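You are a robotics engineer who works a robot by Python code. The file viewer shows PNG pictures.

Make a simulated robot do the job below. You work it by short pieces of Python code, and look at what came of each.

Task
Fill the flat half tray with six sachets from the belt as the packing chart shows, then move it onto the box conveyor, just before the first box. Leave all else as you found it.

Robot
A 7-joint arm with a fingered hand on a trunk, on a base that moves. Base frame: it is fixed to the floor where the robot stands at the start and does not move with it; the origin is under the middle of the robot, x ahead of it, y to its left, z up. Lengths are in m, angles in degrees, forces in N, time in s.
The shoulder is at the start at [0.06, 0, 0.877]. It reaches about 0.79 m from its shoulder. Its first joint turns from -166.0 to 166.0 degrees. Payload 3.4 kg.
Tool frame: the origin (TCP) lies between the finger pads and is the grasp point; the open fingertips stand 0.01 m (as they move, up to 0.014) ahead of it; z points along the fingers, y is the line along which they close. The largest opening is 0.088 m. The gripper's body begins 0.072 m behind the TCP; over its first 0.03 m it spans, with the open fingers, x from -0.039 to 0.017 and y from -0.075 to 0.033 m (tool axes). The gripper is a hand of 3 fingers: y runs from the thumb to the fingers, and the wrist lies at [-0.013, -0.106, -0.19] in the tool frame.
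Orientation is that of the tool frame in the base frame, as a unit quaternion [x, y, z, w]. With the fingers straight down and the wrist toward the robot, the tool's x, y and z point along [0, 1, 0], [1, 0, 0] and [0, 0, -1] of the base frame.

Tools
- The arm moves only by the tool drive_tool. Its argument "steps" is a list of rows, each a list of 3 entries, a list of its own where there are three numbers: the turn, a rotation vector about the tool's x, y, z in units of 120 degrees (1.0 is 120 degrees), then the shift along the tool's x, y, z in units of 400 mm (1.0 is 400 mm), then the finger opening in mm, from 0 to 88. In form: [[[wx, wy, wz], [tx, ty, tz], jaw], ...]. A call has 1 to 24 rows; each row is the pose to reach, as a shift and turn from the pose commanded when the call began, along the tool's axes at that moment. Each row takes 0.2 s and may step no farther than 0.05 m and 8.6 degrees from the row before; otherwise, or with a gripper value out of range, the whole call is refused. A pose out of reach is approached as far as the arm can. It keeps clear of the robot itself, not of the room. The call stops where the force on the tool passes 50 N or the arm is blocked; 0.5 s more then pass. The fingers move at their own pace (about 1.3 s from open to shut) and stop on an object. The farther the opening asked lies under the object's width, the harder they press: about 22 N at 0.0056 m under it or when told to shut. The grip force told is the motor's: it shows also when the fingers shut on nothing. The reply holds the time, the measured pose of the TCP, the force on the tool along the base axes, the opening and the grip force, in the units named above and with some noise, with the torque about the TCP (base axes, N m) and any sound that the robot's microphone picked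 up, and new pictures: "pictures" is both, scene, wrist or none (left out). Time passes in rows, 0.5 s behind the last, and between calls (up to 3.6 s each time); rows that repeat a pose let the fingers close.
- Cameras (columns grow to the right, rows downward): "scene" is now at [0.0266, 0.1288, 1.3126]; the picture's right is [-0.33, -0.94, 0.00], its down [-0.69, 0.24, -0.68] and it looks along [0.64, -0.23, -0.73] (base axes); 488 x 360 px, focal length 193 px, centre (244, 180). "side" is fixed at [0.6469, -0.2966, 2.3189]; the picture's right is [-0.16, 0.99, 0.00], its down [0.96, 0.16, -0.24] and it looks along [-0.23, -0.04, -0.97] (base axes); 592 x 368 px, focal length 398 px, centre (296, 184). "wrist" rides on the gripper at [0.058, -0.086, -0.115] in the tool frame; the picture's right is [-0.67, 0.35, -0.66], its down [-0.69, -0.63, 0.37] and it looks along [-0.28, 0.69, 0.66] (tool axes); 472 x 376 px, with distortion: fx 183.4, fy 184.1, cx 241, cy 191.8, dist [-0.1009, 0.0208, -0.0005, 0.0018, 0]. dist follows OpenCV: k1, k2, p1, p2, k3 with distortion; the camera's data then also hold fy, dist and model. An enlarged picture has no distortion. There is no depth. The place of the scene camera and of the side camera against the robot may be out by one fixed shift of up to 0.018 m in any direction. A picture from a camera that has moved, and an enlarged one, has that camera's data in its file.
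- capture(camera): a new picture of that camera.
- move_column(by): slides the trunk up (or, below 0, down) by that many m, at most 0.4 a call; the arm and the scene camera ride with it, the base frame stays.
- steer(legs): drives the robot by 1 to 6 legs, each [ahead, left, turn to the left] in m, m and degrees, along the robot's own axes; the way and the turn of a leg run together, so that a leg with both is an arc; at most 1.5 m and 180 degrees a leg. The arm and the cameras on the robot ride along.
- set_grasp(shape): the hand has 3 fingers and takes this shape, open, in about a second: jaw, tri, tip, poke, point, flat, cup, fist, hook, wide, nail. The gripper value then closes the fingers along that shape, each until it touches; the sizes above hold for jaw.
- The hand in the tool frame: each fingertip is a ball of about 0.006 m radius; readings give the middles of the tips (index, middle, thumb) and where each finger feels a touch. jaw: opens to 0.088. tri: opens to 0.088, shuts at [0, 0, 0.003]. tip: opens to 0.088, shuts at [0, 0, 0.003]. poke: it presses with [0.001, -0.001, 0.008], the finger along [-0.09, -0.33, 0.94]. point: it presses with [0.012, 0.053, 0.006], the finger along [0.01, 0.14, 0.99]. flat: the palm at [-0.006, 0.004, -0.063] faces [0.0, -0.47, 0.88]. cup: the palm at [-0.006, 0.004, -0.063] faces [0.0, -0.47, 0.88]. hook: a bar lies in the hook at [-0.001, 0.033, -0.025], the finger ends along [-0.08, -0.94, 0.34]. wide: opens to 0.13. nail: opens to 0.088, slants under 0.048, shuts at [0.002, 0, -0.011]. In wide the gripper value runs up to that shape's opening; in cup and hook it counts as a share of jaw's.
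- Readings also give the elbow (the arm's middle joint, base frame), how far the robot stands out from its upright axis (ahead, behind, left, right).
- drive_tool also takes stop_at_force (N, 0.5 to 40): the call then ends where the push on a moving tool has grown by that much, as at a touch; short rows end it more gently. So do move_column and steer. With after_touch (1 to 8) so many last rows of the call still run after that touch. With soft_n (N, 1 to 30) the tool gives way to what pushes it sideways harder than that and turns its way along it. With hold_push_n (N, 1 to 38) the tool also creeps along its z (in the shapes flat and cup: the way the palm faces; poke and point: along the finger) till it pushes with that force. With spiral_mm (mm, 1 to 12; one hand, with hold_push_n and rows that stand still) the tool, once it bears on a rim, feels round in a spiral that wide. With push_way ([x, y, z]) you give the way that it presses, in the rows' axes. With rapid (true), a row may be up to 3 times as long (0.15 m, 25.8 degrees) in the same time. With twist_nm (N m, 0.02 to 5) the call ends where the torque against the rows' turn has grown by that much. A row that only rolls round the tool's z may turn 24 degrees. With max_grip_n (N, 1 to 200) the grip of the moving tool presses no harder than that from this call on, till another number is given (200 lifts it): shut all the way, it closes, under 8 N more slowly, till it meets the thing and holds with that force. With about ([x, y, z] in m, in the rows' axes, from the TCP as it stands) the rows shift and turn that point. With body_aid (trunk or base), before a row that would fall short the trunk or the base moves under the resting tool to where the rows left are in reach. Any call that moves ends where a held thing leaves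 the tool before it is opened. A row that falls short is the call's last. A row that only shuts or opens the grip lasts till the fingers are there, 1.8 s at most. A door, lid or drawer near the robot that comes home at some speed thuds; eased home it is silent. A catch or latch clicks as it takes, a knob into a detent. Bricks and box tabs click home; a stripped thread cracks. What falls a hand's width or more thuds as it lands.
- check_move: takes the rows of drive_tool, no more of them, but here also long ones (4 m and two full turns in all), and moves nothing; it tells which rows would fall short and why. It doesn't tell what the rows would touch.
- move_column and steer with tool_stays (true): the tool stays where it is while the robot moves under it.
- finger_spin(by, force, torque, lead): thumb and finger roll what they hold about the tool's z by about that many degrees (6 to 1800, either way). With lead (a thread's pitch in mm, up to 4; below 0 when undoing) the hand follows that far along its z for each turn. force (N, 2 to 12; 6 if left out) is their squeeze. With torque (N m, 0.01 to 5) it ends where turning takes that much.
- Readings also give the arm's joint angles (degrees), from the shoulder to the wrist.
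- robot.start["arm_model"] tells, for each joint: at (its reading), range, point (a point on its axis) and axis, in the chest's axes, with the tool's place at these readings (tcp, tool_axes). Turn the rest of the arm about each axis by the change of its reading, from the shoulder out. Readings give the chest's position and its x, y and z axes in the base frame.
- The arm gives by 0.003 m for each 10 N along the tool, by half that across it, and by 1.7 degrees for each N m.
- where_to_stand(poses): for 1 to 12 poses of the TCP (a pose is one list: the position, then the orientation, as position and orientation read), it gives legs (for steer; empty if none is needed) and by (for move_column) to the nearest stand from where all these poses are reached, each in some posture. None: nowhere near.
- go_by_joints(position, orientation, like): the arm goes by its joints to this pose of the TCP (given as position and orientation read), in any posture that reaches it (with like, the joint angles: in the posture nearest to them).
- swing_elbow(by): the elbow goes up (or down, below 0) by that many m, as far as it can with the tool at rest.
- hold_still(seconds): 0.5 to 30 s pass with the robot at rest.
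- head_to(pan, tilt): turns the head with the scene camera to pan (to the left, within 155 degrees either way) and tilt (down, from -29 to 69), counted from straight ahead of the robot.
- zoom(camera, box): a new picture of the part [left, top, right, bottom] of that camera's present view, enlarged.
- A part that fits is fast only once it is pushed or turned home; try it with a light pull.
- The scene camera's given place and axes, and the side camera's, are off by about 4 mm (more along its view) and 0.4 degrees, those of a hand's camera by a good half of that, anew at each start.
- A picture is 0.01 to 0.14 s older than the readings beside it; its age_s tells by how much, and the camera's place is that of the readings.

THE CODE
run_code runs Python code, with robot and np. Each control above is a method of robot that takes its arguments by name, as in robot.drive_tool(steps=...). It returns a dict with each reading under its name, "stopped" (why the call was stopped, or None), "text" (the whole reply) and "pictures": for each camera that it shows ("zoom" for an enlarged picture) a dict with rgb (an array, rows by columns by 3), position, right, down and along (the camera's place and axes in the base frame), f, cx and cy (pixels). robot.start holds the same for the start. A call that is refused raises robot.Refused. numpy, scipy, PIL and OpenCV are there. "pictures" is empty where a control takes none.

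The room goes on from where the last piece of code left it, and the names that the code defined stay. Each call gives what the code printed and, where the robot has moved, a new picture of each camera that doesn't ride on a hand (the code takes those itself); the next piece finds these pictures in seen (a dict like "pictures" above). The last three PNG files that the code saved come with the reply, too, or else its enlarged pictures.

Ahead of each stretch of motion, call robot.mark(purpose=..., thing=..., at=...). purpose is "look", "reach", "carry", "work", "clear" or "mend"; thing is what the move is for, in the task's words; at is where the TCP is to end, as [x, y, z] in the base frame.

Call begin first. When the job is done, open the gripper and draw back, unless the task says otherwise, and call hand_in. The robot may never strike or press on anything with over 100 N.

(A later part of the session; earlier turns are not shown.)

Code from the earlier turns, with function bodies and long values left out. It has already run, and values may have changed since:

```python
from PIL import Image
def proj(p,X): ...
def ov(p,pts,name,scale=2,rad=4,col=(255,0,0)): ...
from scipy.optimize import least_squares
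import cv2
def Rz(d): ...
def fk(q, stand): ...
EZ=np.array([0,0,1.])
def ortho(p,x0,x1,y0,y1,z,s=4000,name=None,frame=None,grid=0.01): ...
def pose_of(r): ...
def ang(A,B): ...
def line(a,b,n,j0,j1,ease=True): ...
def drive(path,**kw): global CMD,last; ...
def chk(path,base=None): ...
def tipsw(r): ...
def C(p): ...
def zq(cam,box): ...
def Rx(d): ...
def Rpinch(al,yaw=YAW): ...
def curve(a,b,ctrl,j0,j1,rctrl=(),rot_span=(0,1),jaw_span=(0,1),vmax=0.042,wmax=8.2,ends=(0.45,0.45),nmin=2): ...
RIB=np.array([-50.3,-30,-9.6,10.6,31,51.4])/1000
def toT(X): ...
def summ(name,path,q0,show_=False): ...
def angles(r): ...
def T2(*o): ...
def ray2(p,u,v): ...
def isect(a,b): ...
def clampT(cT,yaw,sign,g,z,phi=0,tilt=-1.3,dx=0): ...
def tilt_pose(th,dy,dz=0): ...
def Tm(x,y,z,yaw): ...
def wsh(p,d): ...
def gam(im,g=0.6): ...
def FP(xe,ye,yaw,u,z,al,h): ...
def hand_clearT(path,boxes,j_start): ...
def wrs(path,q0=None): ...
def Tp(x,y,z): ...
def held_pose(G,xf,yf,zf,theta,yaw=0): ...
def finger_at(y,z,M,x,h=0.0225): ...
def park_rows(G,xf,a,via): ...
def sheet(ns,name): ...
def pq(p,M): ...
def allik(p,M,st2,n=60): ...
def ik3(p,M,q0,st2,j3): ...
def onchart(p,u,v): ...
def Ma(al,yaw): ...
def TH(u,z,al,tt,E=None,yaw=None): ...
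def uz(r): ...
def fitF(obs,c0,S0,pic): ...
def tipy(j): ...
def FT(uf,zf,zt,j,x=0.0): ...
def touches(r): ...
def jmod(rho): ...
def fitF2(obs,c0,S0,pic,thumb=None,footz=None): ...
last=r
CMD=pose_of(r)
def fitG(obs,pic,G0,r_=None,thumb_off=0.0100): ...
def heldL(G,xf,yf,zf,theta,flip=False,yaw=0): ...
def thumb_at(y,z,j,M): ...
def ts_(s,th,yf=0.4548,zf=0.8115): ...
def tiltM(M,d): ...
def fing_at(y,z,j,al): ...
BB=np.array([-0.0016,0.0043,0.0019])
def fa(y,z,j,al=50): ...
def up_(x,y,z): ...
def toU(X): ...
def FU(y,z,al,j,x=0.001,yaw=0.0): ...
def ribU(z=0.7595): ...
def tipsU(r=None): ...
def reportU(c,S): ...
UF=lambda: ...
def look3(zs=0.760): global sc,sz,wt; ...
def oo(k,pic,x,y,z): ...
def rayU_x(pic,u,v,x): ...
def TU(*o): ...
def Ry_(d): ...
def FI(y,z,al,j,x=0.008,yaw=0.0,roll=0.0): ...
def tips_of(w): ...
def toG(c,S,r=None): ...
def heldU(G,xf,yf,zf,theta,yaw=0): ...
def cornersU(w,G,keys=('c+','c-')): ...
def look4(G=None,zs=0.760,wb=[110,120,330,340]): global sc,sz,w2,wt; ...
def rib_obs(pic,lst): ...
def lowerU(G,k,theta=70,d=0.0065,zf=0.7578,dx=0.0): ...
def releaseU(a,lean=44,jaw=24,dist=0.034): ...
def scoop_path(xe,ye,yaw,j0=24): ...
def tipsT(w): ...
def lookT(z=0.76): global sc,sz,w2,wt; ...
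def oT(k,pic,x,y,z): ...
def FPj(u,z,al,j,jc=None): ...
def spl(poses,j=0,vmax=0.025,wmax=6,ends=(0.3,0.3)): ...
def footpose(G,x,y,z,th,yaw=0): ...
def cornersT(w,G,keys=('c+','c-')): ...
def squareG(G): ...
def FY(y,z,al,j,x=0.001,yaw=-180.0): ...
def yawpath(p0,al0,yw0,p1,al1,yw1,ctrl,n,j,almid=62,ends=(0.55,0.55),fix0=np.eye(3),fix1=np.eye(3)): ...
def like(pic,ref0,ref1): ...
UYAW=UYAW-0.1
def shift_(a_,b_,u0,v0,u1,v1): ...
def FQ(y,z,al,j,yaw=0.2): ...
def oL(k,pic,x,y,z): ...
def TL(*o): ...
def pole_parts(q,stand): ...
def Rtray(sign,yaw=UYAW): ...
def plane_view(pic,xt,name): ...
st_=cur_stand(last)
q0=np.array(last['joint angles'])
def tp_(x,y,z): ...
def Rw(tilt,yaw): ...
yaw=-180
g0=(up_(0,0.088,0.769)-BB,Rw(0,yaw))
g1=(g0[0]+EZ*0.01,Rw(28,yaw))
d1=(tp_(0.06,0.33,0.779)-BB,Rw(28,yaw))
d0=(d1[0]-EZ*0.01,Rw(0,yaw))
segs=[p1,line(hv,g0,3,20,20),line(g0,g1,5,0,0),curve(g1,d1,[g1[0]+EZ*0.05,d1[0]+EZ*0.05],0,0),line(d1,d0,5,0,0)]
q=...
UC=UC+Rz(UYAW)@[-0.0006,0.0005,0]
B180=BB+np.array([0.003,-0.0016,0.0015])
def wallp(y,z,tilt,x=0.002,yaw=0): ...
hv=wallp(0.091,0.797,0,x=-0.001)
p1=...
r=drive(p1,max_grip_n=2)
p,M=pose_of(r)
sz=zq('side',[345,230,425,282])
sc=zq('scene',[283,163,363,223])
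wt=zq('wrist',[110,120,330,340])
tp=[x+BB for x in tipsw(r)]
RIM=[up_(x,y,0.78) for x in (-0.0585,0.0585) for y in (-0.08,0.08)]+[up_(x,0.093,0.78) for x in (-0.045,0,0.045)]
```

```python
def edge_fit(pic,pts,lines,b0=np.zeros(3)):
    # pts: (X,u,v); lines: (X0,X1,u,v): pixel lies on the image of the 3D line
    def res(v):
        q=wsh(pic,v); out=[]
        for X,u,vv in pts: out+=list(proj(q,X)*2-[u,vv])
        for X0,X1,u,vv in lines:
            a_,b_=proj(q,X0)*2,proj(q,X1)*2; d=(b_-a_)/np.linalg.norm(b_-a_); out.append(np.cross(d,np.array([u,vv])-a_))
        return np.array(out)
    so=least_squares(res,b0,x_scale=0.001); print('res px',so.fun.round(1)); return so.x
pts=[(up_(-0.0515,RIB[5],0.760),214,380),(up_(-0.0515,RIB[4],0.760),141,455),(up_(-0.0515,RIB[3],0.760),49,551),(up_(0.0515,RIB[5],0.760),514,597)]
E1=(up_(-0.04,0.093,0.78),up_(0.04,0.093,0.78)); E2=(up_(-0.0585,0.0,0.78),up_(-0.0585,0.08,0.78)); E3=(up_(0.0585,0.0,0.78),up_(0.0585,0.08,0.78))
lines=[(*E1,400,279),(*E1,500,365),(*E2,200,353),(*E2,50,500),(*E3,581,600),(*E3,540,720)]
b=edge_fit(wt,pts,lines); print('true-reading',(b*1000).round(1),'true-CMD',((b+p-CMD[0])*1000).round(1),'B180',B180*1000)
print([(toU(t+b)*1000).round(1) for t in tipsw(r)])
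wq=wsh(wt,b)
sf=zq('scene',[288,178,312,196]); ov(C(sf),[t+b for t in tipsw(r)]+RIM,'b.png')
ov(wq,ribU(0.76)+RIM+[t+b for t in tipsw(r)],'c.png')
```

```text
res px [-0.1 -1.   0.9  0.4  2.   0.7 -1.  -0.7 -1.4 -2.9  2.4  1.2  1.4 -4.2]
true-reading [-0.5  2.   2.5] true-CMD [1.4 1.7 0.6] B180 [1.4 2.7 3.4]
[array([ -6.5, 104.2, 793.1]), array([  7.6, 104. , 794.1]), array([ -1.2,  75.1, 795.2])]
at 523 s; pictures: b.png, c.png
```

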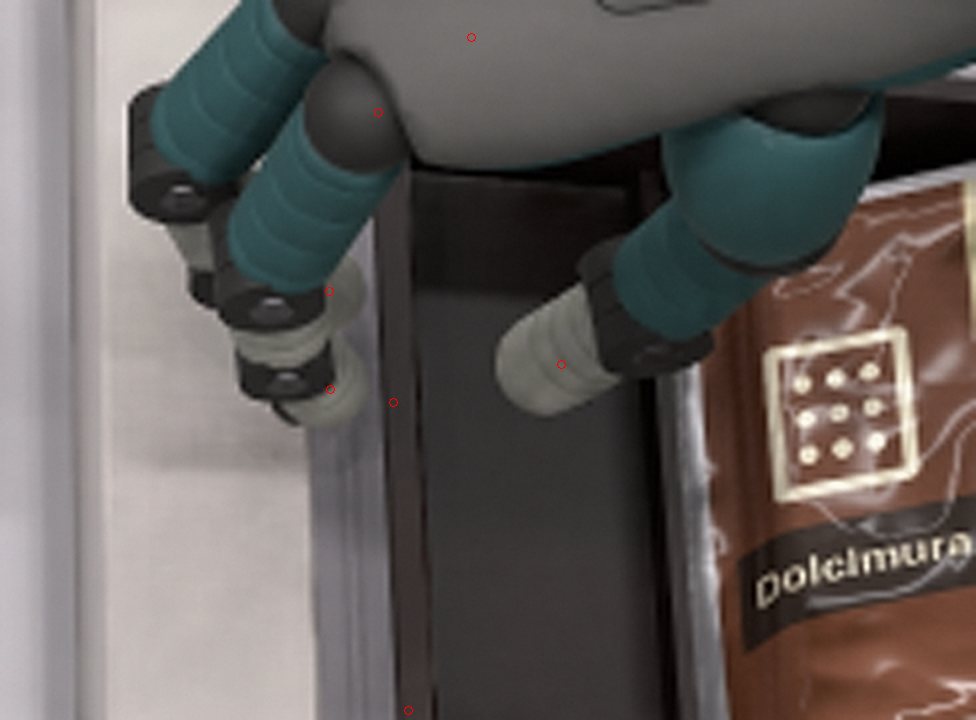

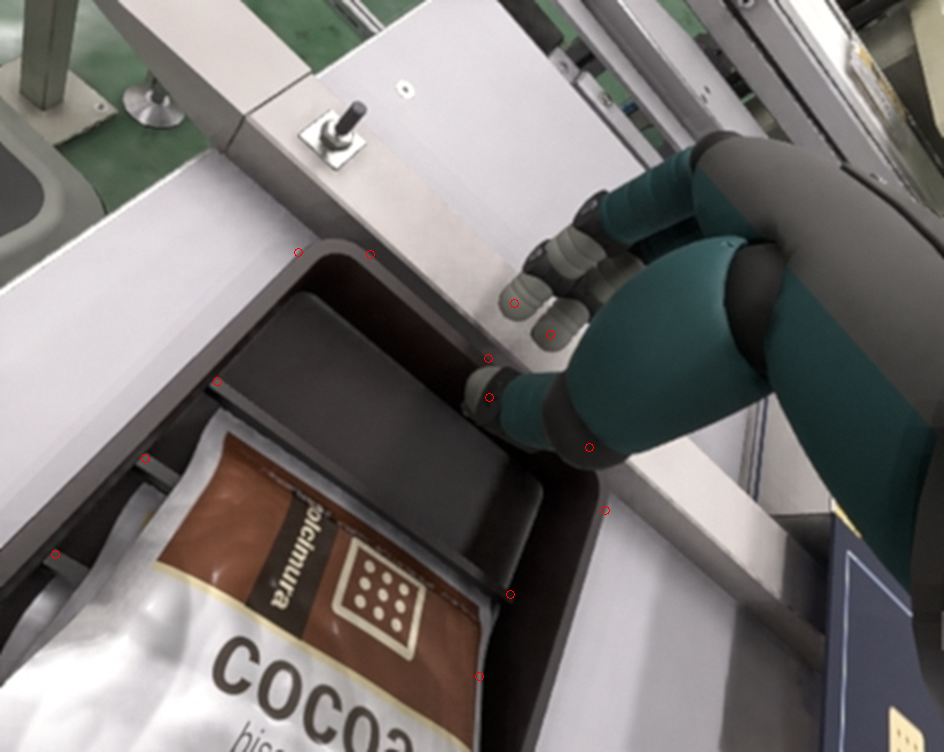

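```python
B180=np.array([0.0014,0.0017,0.0006])
pts_=[(0.1035,0.7895),(0.1025,0.7852),(0.1003,0.7829),(0.0975,0.7815),(0.0935,0.7805),(0.0885,0.780),(0.0830,0.780),(0.0780,0.780),(0.0752,0.780)]
path=[(*wallp(y-0.0142,z+0.0005,0,x=-0.0008),16) for y,z in pts_]
robot.mark(purpose='work',thing='half tray: slide it off the rail to make room for the fingers',at=path[-1][0].tolist())
r=drive(path,max_grip_n=2)
def lookT(box=[283,163,363,223]):
    global sz,sc,wt
    sz=zq('side',[340,230,425,282]); sc=zq('scene',box); wt=zq('wrist',[110,120,330,340])
    gam(ortho(sz,-0.08,0.08,-0.135,0.115,0.76,s=4000,frame=UF())).save('a.png')
    RIM=[up_(x,y,0.78) for x in (-0.0585,0.0585) for y in (-0.08,0.08)]+[up_(x,0.0935,0.78) for x in (-0.045,0,0.045)]
    ov(C(sc),ribU()[1::2]+RIM,'b.png'); ov(wsh(wt,b),ribU(0.76)+RIM,'c.png')
print(touches(r),[(toU(t+b)*1000).round(1) for t in tipsw(r)])
UC=UC+Rz(UYAW)@[0,-0.0243,0]
lookT()
```

```text
{'time_s': 525.5, 'position': [0.5131, 0.0775, 0.7804], 'orientation': [-0.057, 0.998, -0.003, -0.002], 'ft_force': [-0.1, 0.3, -0.8], 'gripper_width': 0.0176, 'grasp_force': 0.1, 'joint angles': [61.4, 76.8, 65.3, 96.9, 143.0, -56.1, 92.0], 'stopped': None}
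[None, None, None] [array([ -7.5,  76.1, 778.8]), array([  6.6,  75.9, 779.8]), array([ -2.1,  47. , 780.9])]
at 526 s; pictures: scene, side, a.png, b.png, c.png
```

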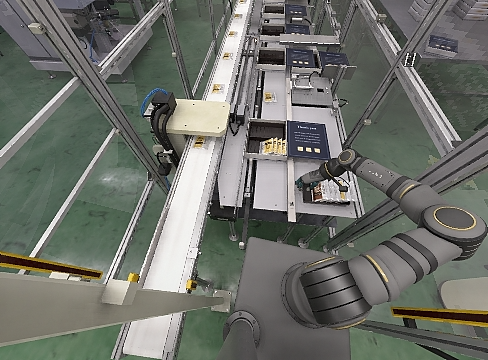

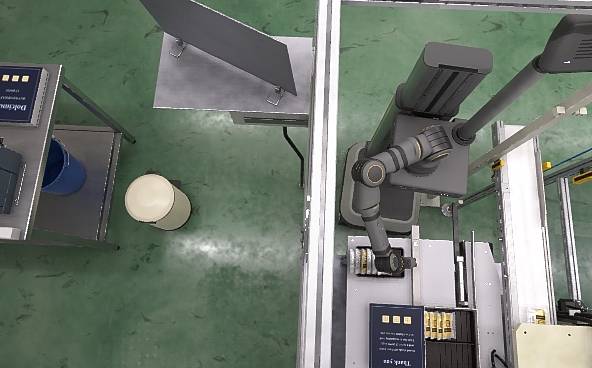

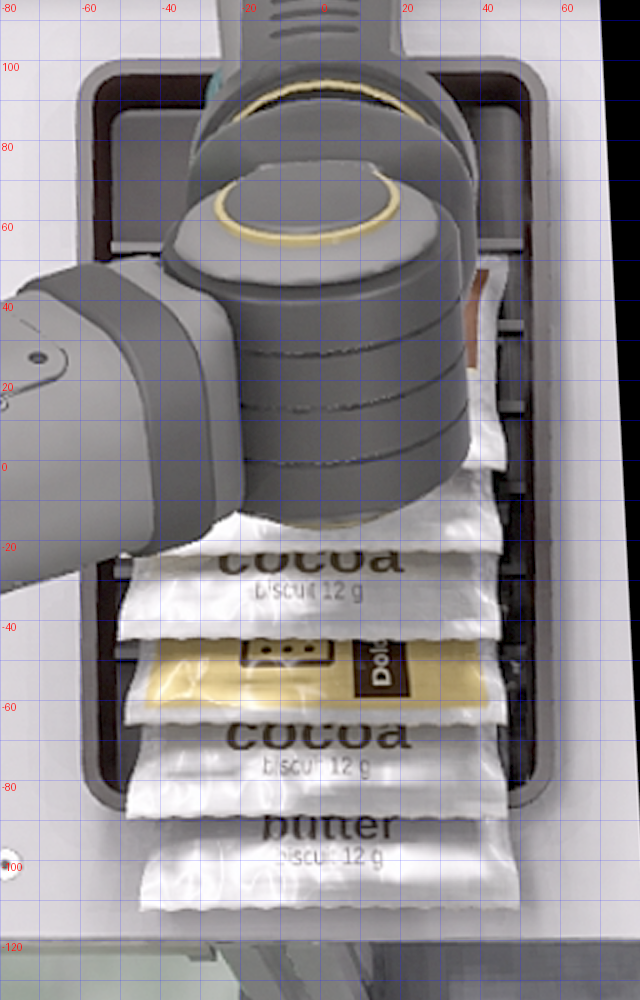

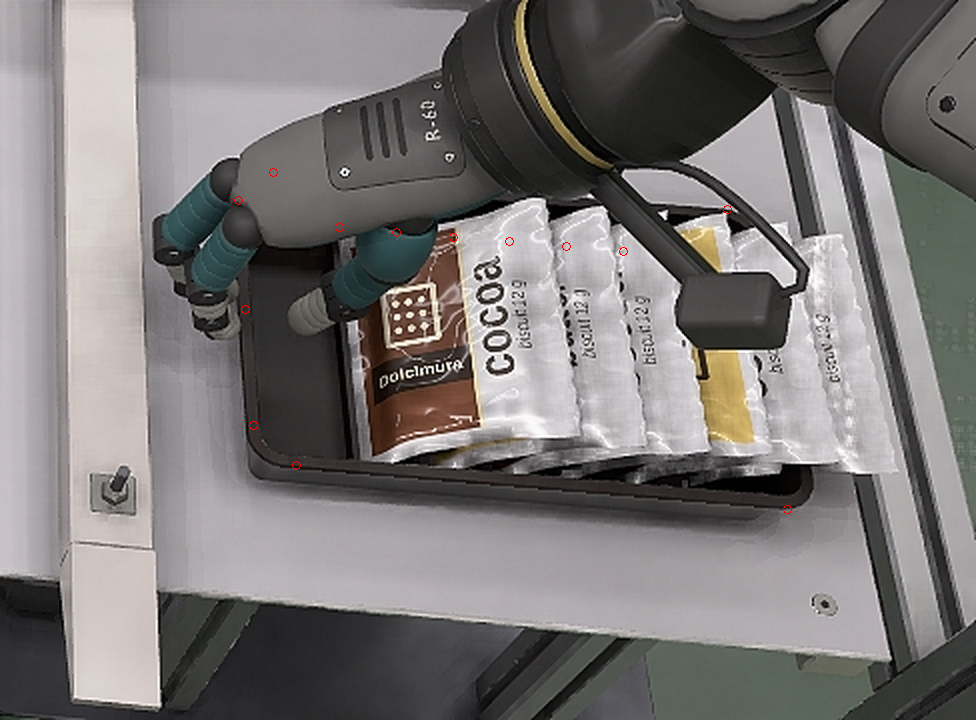

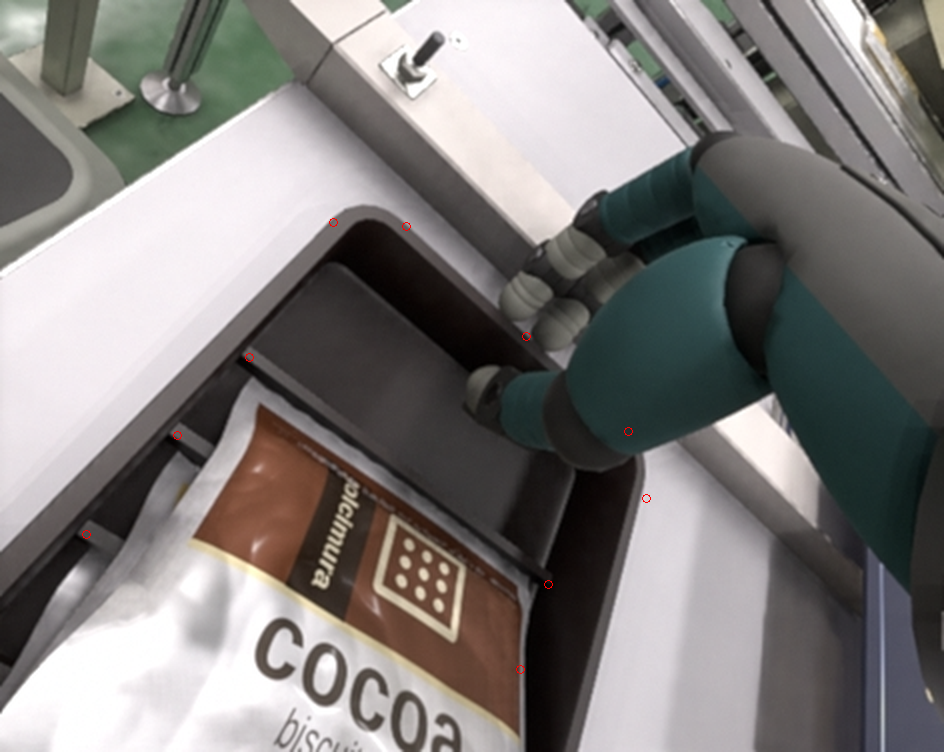

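```python
UC=UC+Rz(UYAW)@[-0.0003,0.0019,0]
side_c=[(-45,-112),(-48.5,-89.3),(-48.7,-66),(-50.5,-44.5)]; scene_c=[(897,472),(838,462),(768,456),(707,454)]
for (x,y),(u,v) in zip(side_c,scene_c):
    X=up_(x/1000+0.0003,y/1000-0.0019,0.76); us,vs=proj(C(sz),X)*2
    Xr=T2((sz,us,vs),(sc,u,v)); Xr=Xr[0] if isinstance(Xr,tuple) else Xr
    print((toU(Xr)*1000).round(1))
z1=zq('scene',[325,190,361,210]); gam(Image.fromarray(z1['rgb']).resize((z1['rgb'].shape[1]*2,z1['rgb'].shape[0]*2),Image.LANCZOS)).save('b.png')
z2=zq('side',[342,240,378,280]); gam(Image.fromarray(z2['rgb']).resize((z2['rgb'].shape[1]*3,z2['rgb'].shape[0]*3),Image.LANCZOS)).save('a.png')
z3=zq('wrist',[0,200,280,376]); gam(Image.fromarray(z3['rgb']).resize((z3['rgb'].shape[1]*2,z3['rgb'].shape[0]*2),Image.LANCZOS)).save('c.png')
```

```text
[ -43.  -117.3  785.1]
[-45.4 -95.4 791.8]
[-45.6 -72.6 792.2]
[-47.4 -52.  793.6]
at 527 s; pictures: b.png, a.png, c.png
```

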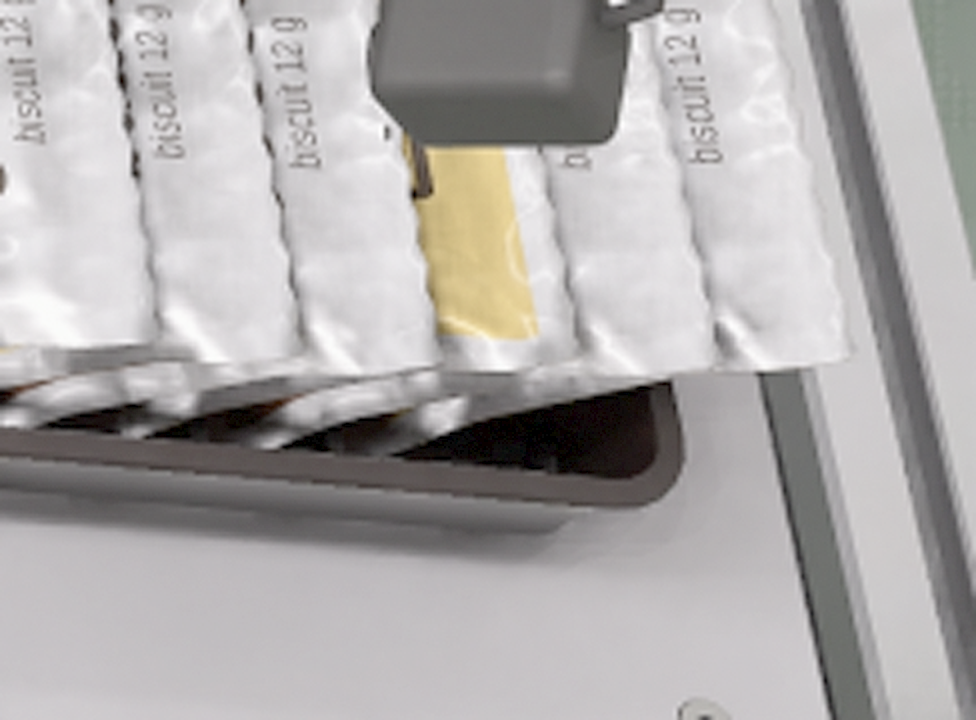

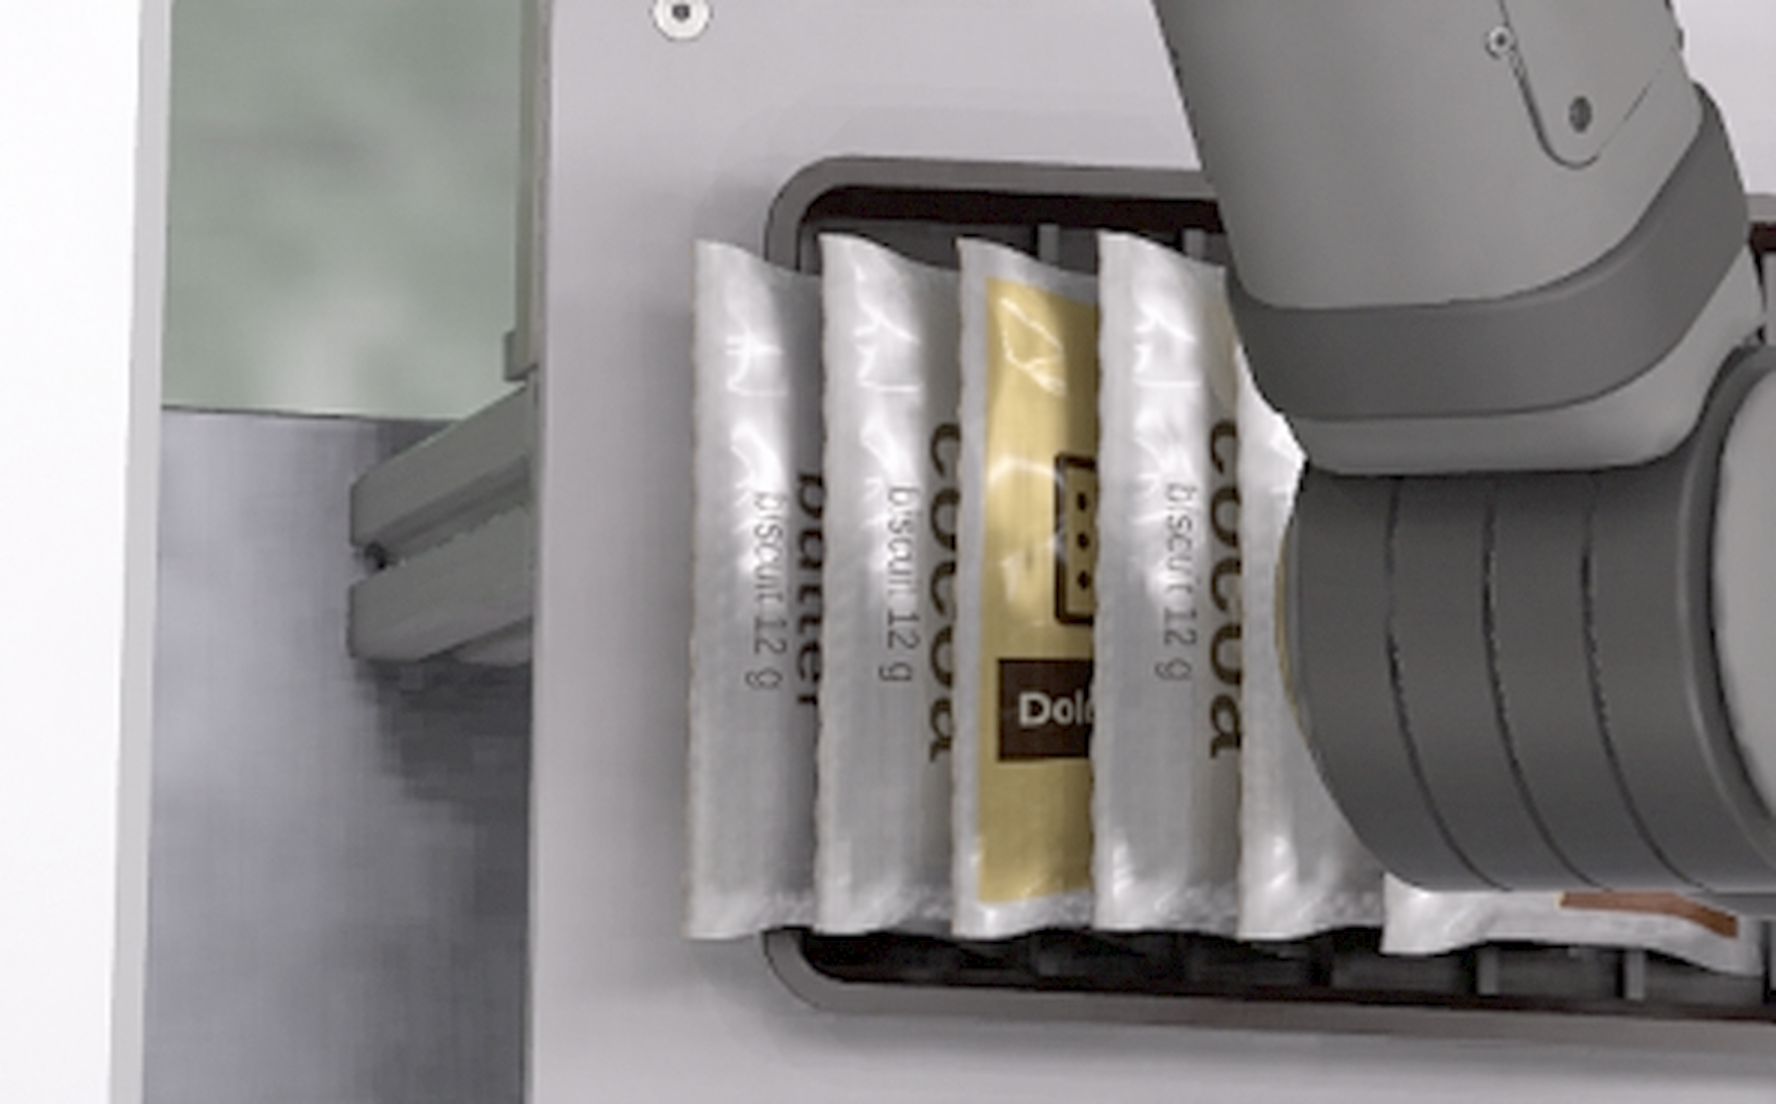

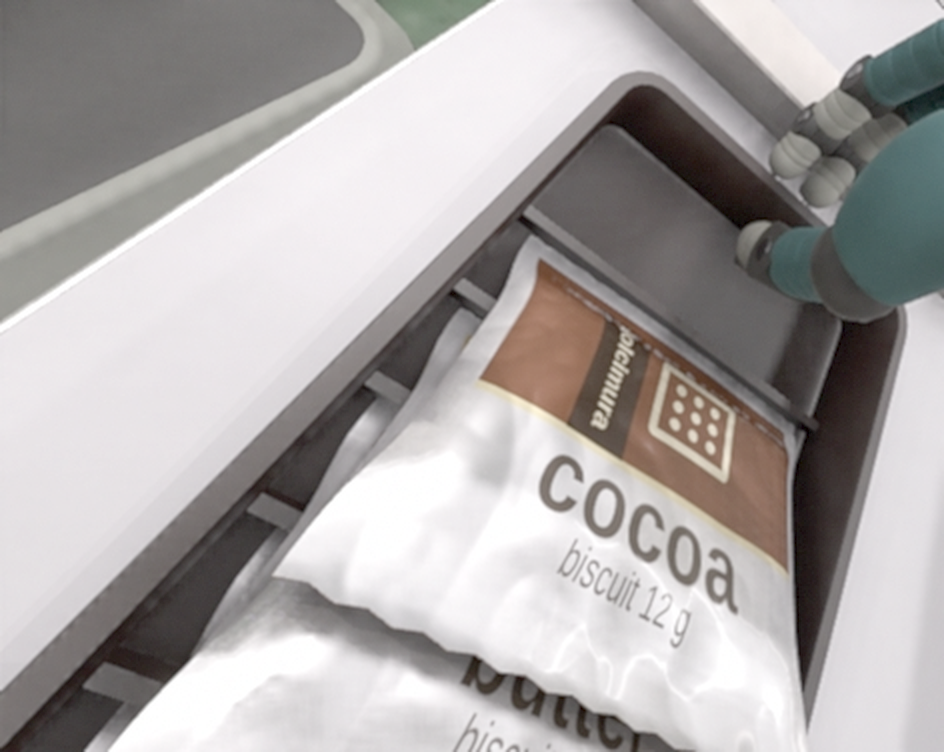

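```python
def TU(*o):
    X=T2(*o); X=X[0] if isinstance(X,tuple) else X
    return (toU(X)*1000).round(1)
for (a_,b_) in (((850,357),(697,238)),((714,366),(820,233)),((578,367),(957,237)),((438,366),(1098,231))):
    print(TU((z1,*a_),(z2,b_[0]*2/3,b_[1]*2/3)))
def profile(pic,x,name,y0=-0.13,y1=0.10,s=5000):
    fr=(up_(x,0,0),Rz(UYAW)@np.array([[0,-1,0],[0,0,1],[-1,0,0.]]).T)
    gam(ortho(pic,-y1,-y0,0.745,0.815,0.0,s=s,frame=fr,grid=0.005)).save(name)
z4=zq('scene',[312,188,362,212])
profile(z4,-0.0445,'a.png',y0=-0.125,y1=0.03,s=7000)
z5=zq('scene',[328,172,362,196]); gam(Image.fromarray(z5['rgb']).resize((z5['rgb'].shape[1]*2,z5['rgb'].shape[0]*2),Image.LANCZOS)).save('b.png')
```

```text
[ -43.1 -106.   803.9]
[-44.8 -88.5 800.3]
[-45.6 -69.7 798.4]
[-47.2 -50.2 797.8]
at 527 s; pictures: a.png, b.png
```

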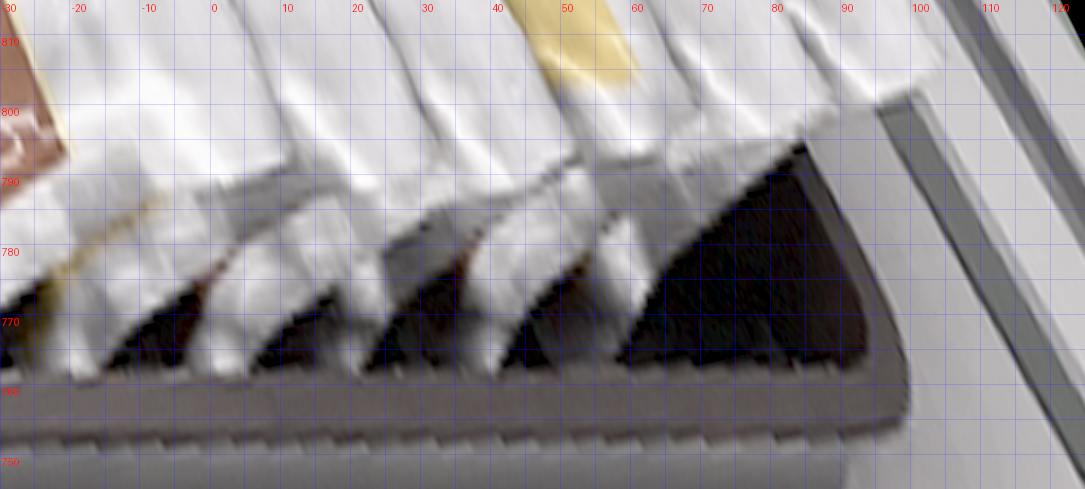

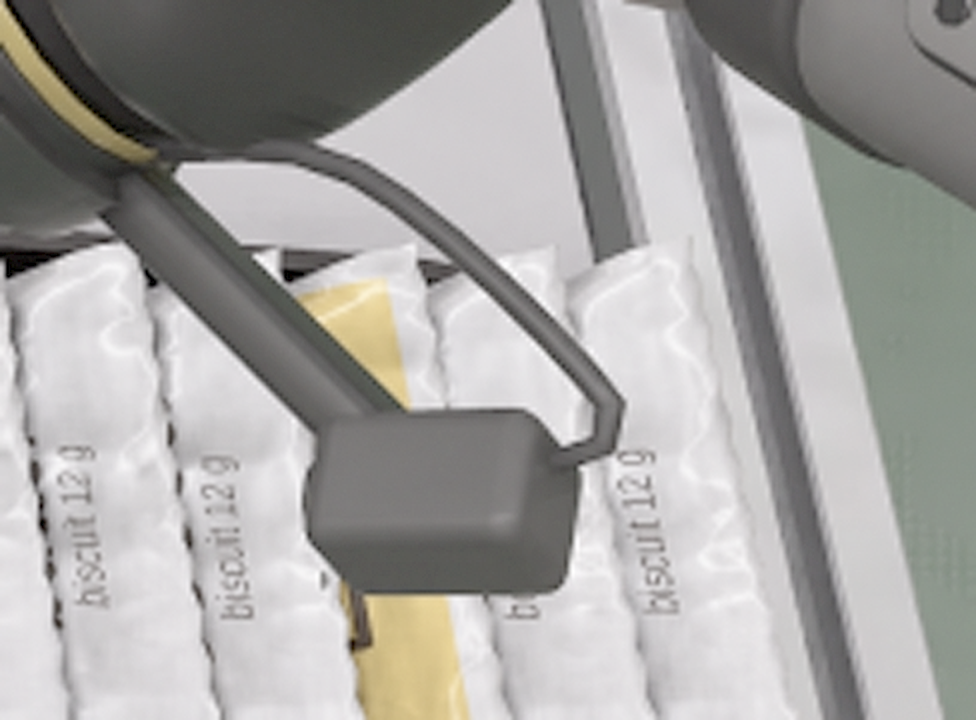

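```python
old=(sz,sc,wt)
lookT()
def gim(p,k=2): return gam(Image.fromarray(p['rgb']).resize((p['rgb'].shape[1]*k,p['rgb'].shape[0]*k),Image.LANCZOS))
A_=gam(ortho(old[0],-0.07,0.07,-0.135,0.06,0.76,s=4000,frame=UF())); B_=gam(ortho(sz,-0.07,0.07,-0.135,0.06,0.76,s=4000,frame=UF()))
im=Image.new('RGB',(A_.width*2+10,A_.height)); im.paste(A_,(0,0)); im.paste(B_,(A_.width+10,0)); im.save('a.png')
fr=(up_(-0.0445,0,0),Rz(UYAW)@np.array([[0,-1,0],[0,0,1],[-1,0,0.]]).T)
A_=gam(ortho(old[1],-0.06,0.13,0.745,0.815,0.0,s=5500,frame=fr,grid=0.005)); B_=gam(ortho(sc,-0.06,0.13,0.745,0.815,0.0,s=5500,frame=fr,grid=0.005))
im=Image.new('RGB',(A_.width,A_.height*2+10)); im.paste(A_,(0,0)); im.paste(B_,(0,A_.height+10)); im.save('c.png')
print([k for k in old[0] if k!='rgb'],old[0].get('age_s'))
```

```text
['position', 'right', 'down', 'along', 'f', 'cx', 'cy', 'age_s'] 0.081
at 527 s; pictures: b.png, a.png, c.png
```

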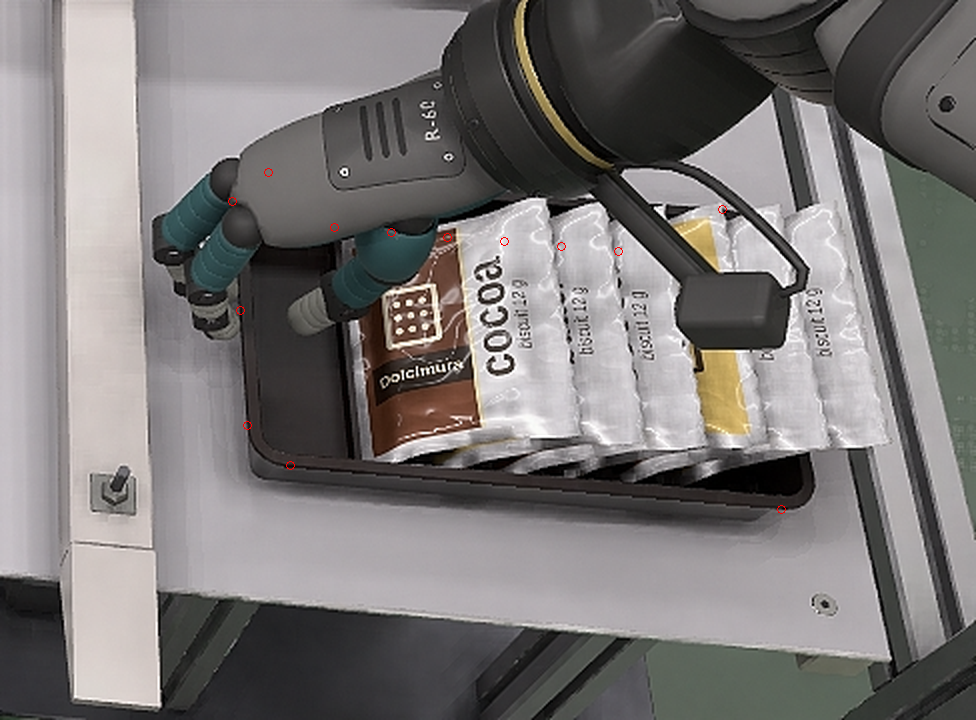

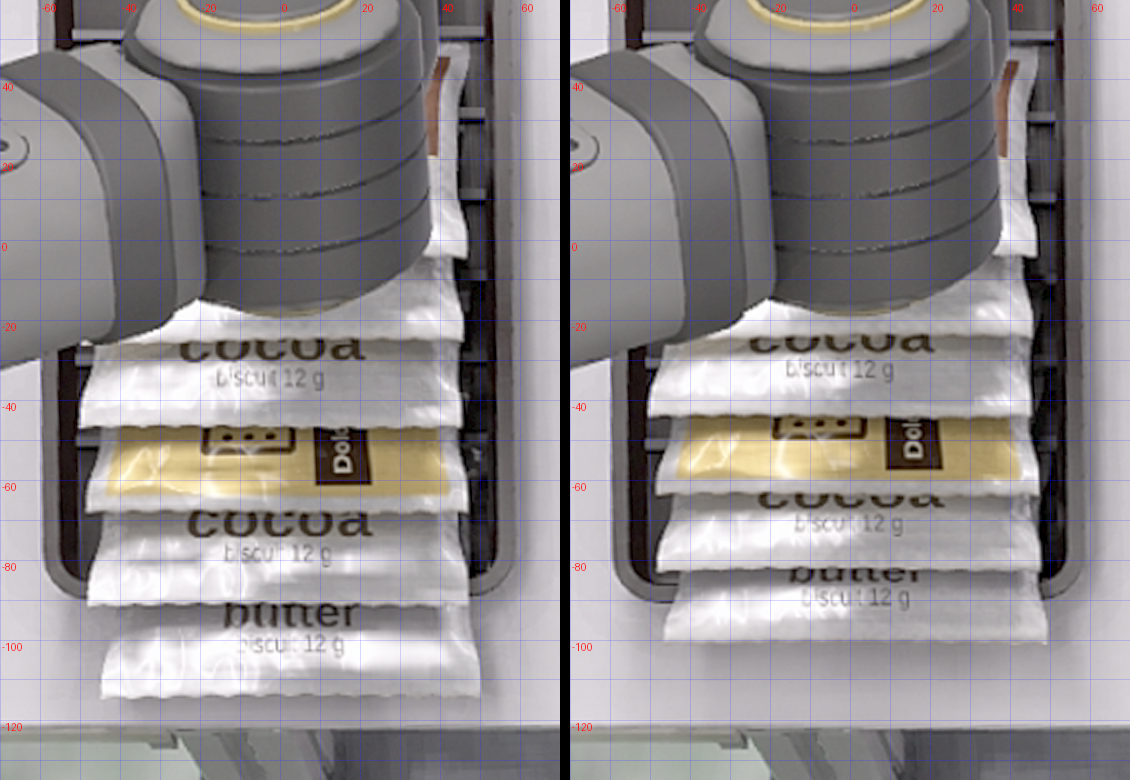

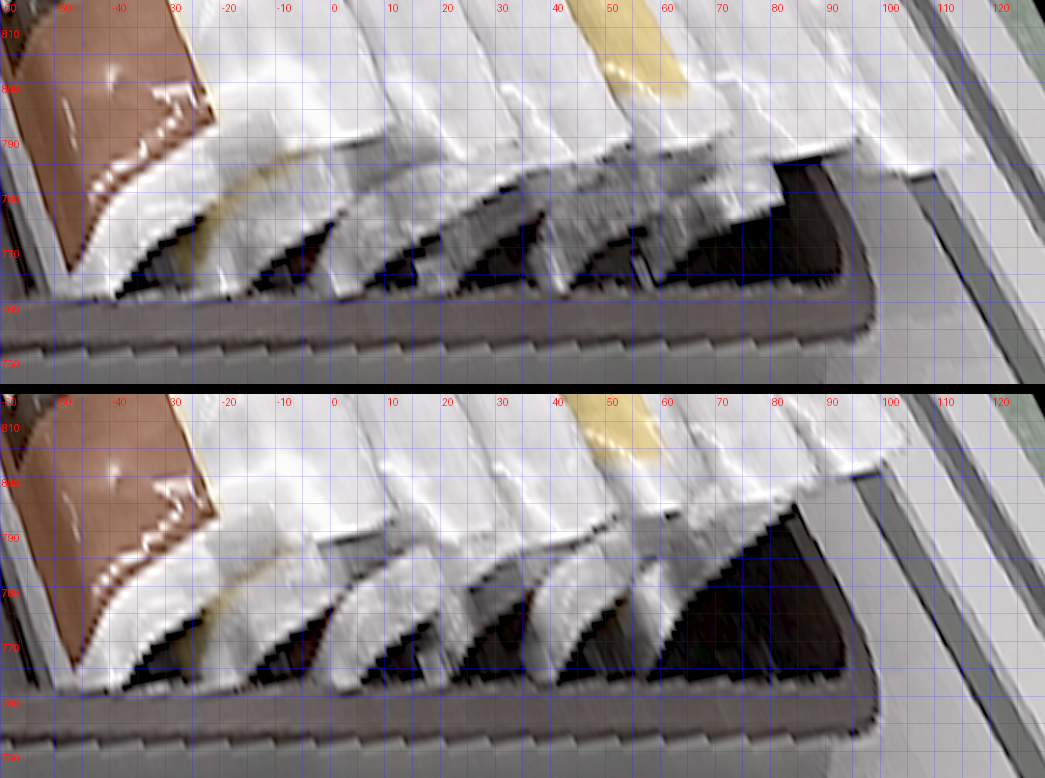

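```python
def edge1(pic=None,dy=0,show_=False):
    pic=pic or zq('side',[340,230,425,282])
    im=np.array(ortho(pic,-0.03,0.03,-0.119+dy,-0.092+dy,0.76,s=4000,frame=UF(),grid=0)).astype(float).mean((1,2))
    g=np.convolve(im,[-1,-1,-1,0,1,1,1],'valid'); i=int(np.argmax(g))+3
    return round((-0.092+dy-(i+.5)/4000)*1000,1),round(g.max())
print(edge1(old[0]),edge1(sz))
im=Image.fromarray(seen['side']['rgb'][235:290,335:425]).resize((900,550),Image.LANCZOS); im.save('d.png')
p_now=CMD[0]+CMD[1]@np.array([0,0,0.003])
def rel_wall(dy,dz,tilt,base=None,dx=0.0,yaw=0.0):
    M=Rz(yaw)@Rw(tilt,-180); c_=(p_now if base is None else base)+Rz(UYAW)@np.array([dx,dy,dz])
    return (c_-M@np.array([0,0,0.003]),M)
path=[(*rel_wall(dy,dz,t),16) for dy,dz,t in ((0.0022,0,0.5),(0.0032,-0.0025,2),(0.0032,-0.007,4),(0.0032,-0.0115,5.5),(0.0032,-0.0135,6))]
robot.mark(purpose='reach',thing='half tray: its free end wall',at=path[-1][0].tolist())
r=drive(path,max_grip_n=2)
print(edge1(),touches(r),[(toU(t+b)*1000).round(1) for t in tipsw(r)])
lookT(); print(edge1(sz))
```

```text
(-113.6, 172) (-100.1, 107)
{'time_s': 528.7, 'position': [0.5148, 0.0816, 0.7682], 'orientation': [-0.054, 0.997, -0.055, 0.004], 'ft_force': [1.0, 0.1, 0.6], 'gripper_width': 0.0174, 'grasp_force': 0.0, 'joint angles': [57.9, 73.6, 62.3, 99.1, 139.4, -51.5, 97.0], 'stopped': None}
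(-100.1, 114) [None, [-0.0091, 0.0355, -0.0086], None] [array([ -4.9, 101.9, 765.2]), array([  9.2, 101.8, 766.2]), array([  0.3,  73.2, 770.3])]
(-100.1, 114)
at 529 s; pictures: scene, side, a.png, b.png, c.png
```

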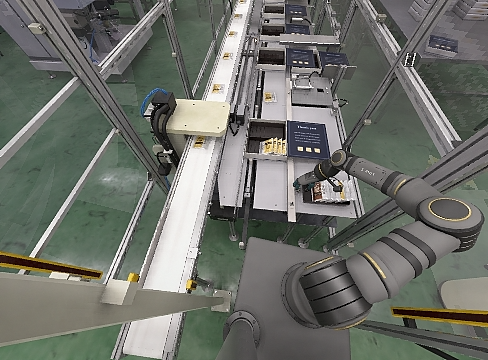

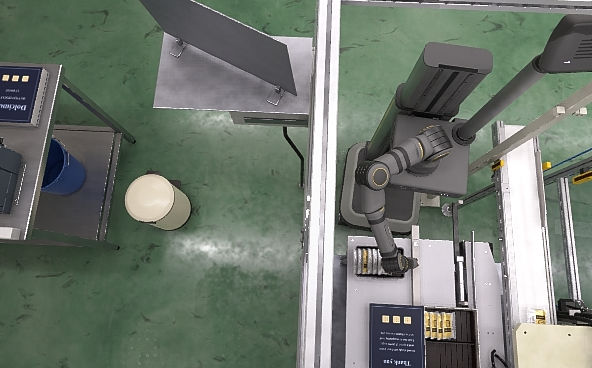

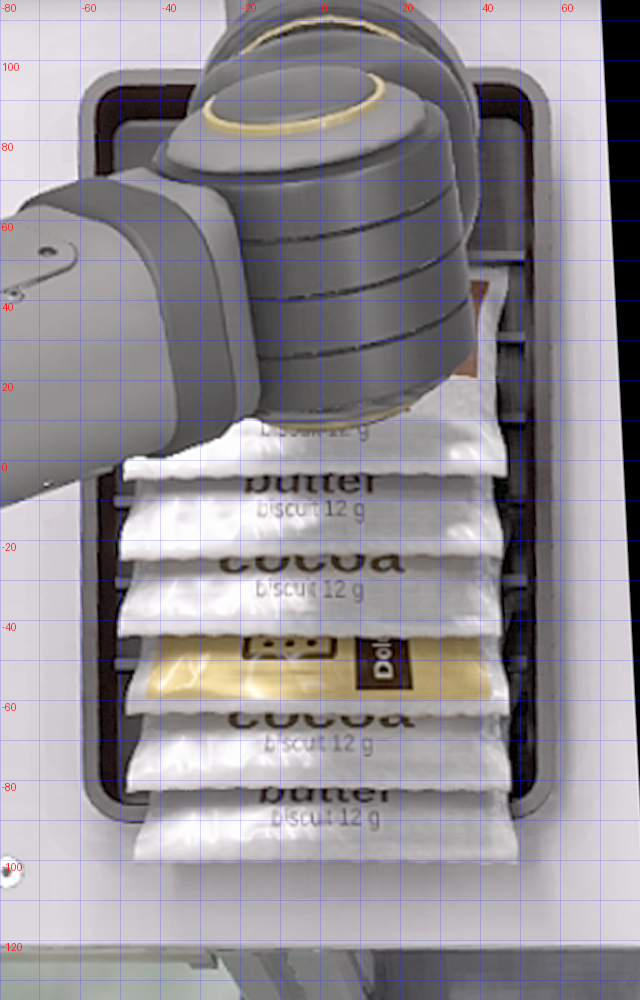

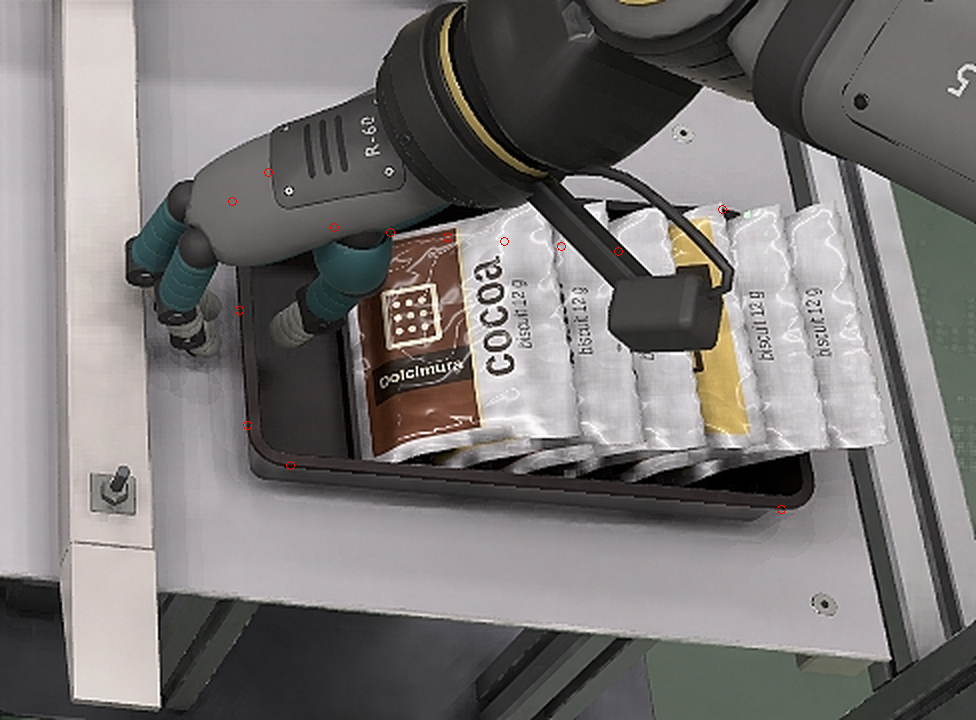

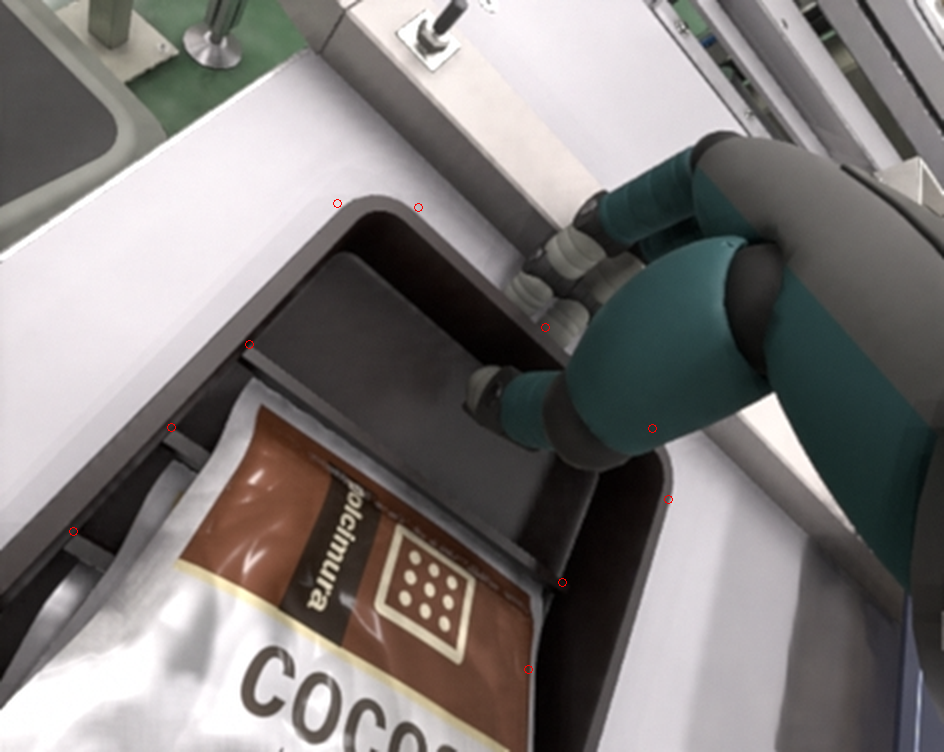

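```python
pts=[(up_(-0.0515,RIB[5],0.760),245,351),(up_(-0.0515,RIB[4],0.760),167,434),(up_(-0.0515,RIB[3],0.760),69,541)]
E1=(up_(-0.04,0.0935,0.78),up_(0.04,0.0935,0.78)); E2=(up_(-0.0585,0.0,0.78),up_(-0.0585,0.08,0.78)); E3=(up_(0.0585,0.0,0.78),up_(0.0585,0.08,0.78))
g_=cv2.GaussianBlur(cv2.resize(wt['rgb'],None,fx=2,fy=2,interpolation=cv2.INTER_CUBIC).astype('f4').mean(2),(0,0),1.2)
def snap(E,t,img=None,pic=None,bb=None,half=14):
    q=wsh(wt,b); a_,b_=proj(q,E[0])*2,proj(q,E[1])*2; d=(b_-a_)/np.linalg.norm(b_-a_); n=np.array([-d[1],d[0]]); c_=a_+(b_-a_)*t
    s_=np.arange(-half,half+.1,0.5); P=c_+s_[:,None]*n; v=cv2.remap(g_,(P[:,0]-.5).astype('f4')[None],(P[:,1]-.5).astype('f4')[None],cv2.INTER_LINEAR)[0]
    i=np.argmax(np.abs(np.gradient(v))); return (*E,*P[i])
lines=[snap(E1,t) for t in (0.0,0.1,0.2)]+[snap(E2,t) for t in (0.55,0.75,0.95)]+[snap(E3,t) for t in (0.4,0.6,0.9)]
print([np.round(l[2:],0) for l in lines])
b2=edge_fit(wt,pts,lines); p,M=pose_of(last); print('true-reading',(b2*1000).round(1),'true-CMD',((b2+p-CMD[0])*1000).round(1))
print([(toU(t+b2)*1000).round(1) for t in tipsw(last)], 'rail touch',(toT(p+b2+M@np.array(touches(last)[1]))*1000).round(1))
sf=zq('scene',[290,180,314,198]); ov(C(sf),[t+b2 for t in tipsw(last)]+[up_(0,0.0935,0.78)],'b.png')
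```

```text
[array([430., 226.]), array([451., 245.]), array([472., 265.]), array([165., 384.]), array([244., 306.]), array([322., 227.]), array([599., 742.]), array([623., 661.]), array([658., 540.])]
res px [ 0.8 -0.1  0.2  0.6 -0.7 -1.  -0.1 -0.5 -0.4  0.3  0.2 -0.5  0.   0.2 -0.9]
true-reading [-2.   3.1  2.9] true-CMD [0.7 4.2 1.8]
[array([ -6.2, 103.2, 765.6]), array([  7.9, 103.1, 766.6]), array([ -1. ,  74.5, 770.7])] rail touch [ 18.4 124.4 775.8]
at 529 s; pictures: b.png
```

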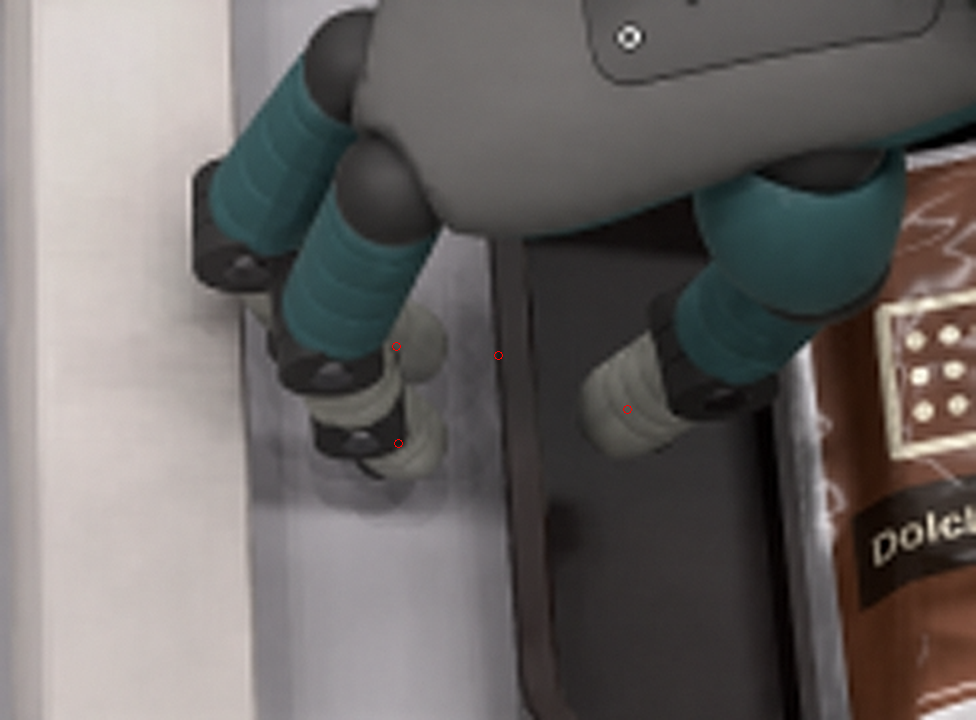

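```python
b=b2; B180=b2+p-CMD[0]
a=(CMD[0]+Rz(UYAW)@[0,-0.0006,0.0003],CMD[1])
def watch(n=3,lim_=-105,dy=0):
    es=[]
    for i in range(n):
        e=edge1(dy=dy); es.append(e)
        if e[0]<lim_: break
    print('sachet 1 edge',es); return es[-1][0]>=lim_
r=drive([(*a,0)],max_grip_n=2)
ok=watch()
if not ok:
    robot.mark(purpose='mend',thing='half tray: let go, sachet 1 dips',at=a[0].tolist())
    r2=drive([(*a,16)]); watch()
print(r['text'][:520]); print([(toU(t+b)*1000).round(1) for t in tipsw(r)])
lookT(); print(edge1(sz))
```

```text
{'time_s': 530.1, 'position': [0.5123, 0.0813, 0.7673], 'orientation': [-0.055, 0.997, -0.056, 0.004], 'ft_force': [-0.4, 0.2, -1.0], 'gripper_width': 0.0, 'grasp_force': 2.4, 'joint angles': [57.9, 73.5, 62.2, 99.2, 139.2, -51.4, 97.0], 'stopped': None}
sachet 1 edge [(-103.6, 103), (-103.6, 103), (-103.6, 103)]
time_s: 530.1
position: [0.5123, 0.0813, 0.7673]
orientation: [-0.055, 0.997, -0.056, 0.004]
ft_force: [-0.4, 0.2, -1.0]
ft_torque: [-0.01, 0.0, 0.01]
gripper_width: 0.0
grasp_force: 2.4
shape: wide
fingertips: [[0.0049, 0.003, 0.0039], [-0.0088, 0.0036, 0.0031], [0.0, -0.0078, 0.002]]
touch: [[0.0054, -0.0012, 0.002], [-0.0086, -0.0009, 0.0036], [-0.0002, -0.0027, 0.0026]]
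joint angles: [57.9, 73.5, 62.2, 99.2, 139.2, -51.4, 97.0]
elbow: [0.2875, -0.1258, 1.1108]
joints allow a turn about the tool's z of: [70.0, -
[array([ -8.3,  92. , 766. ]), array([  5.4,  92.7, 766.8]), array([ -3.4,  81.5, 769.1])]
(-103.6, 103)
at 530 s; pictures: scene, side, a.png, b.png, c.png
```

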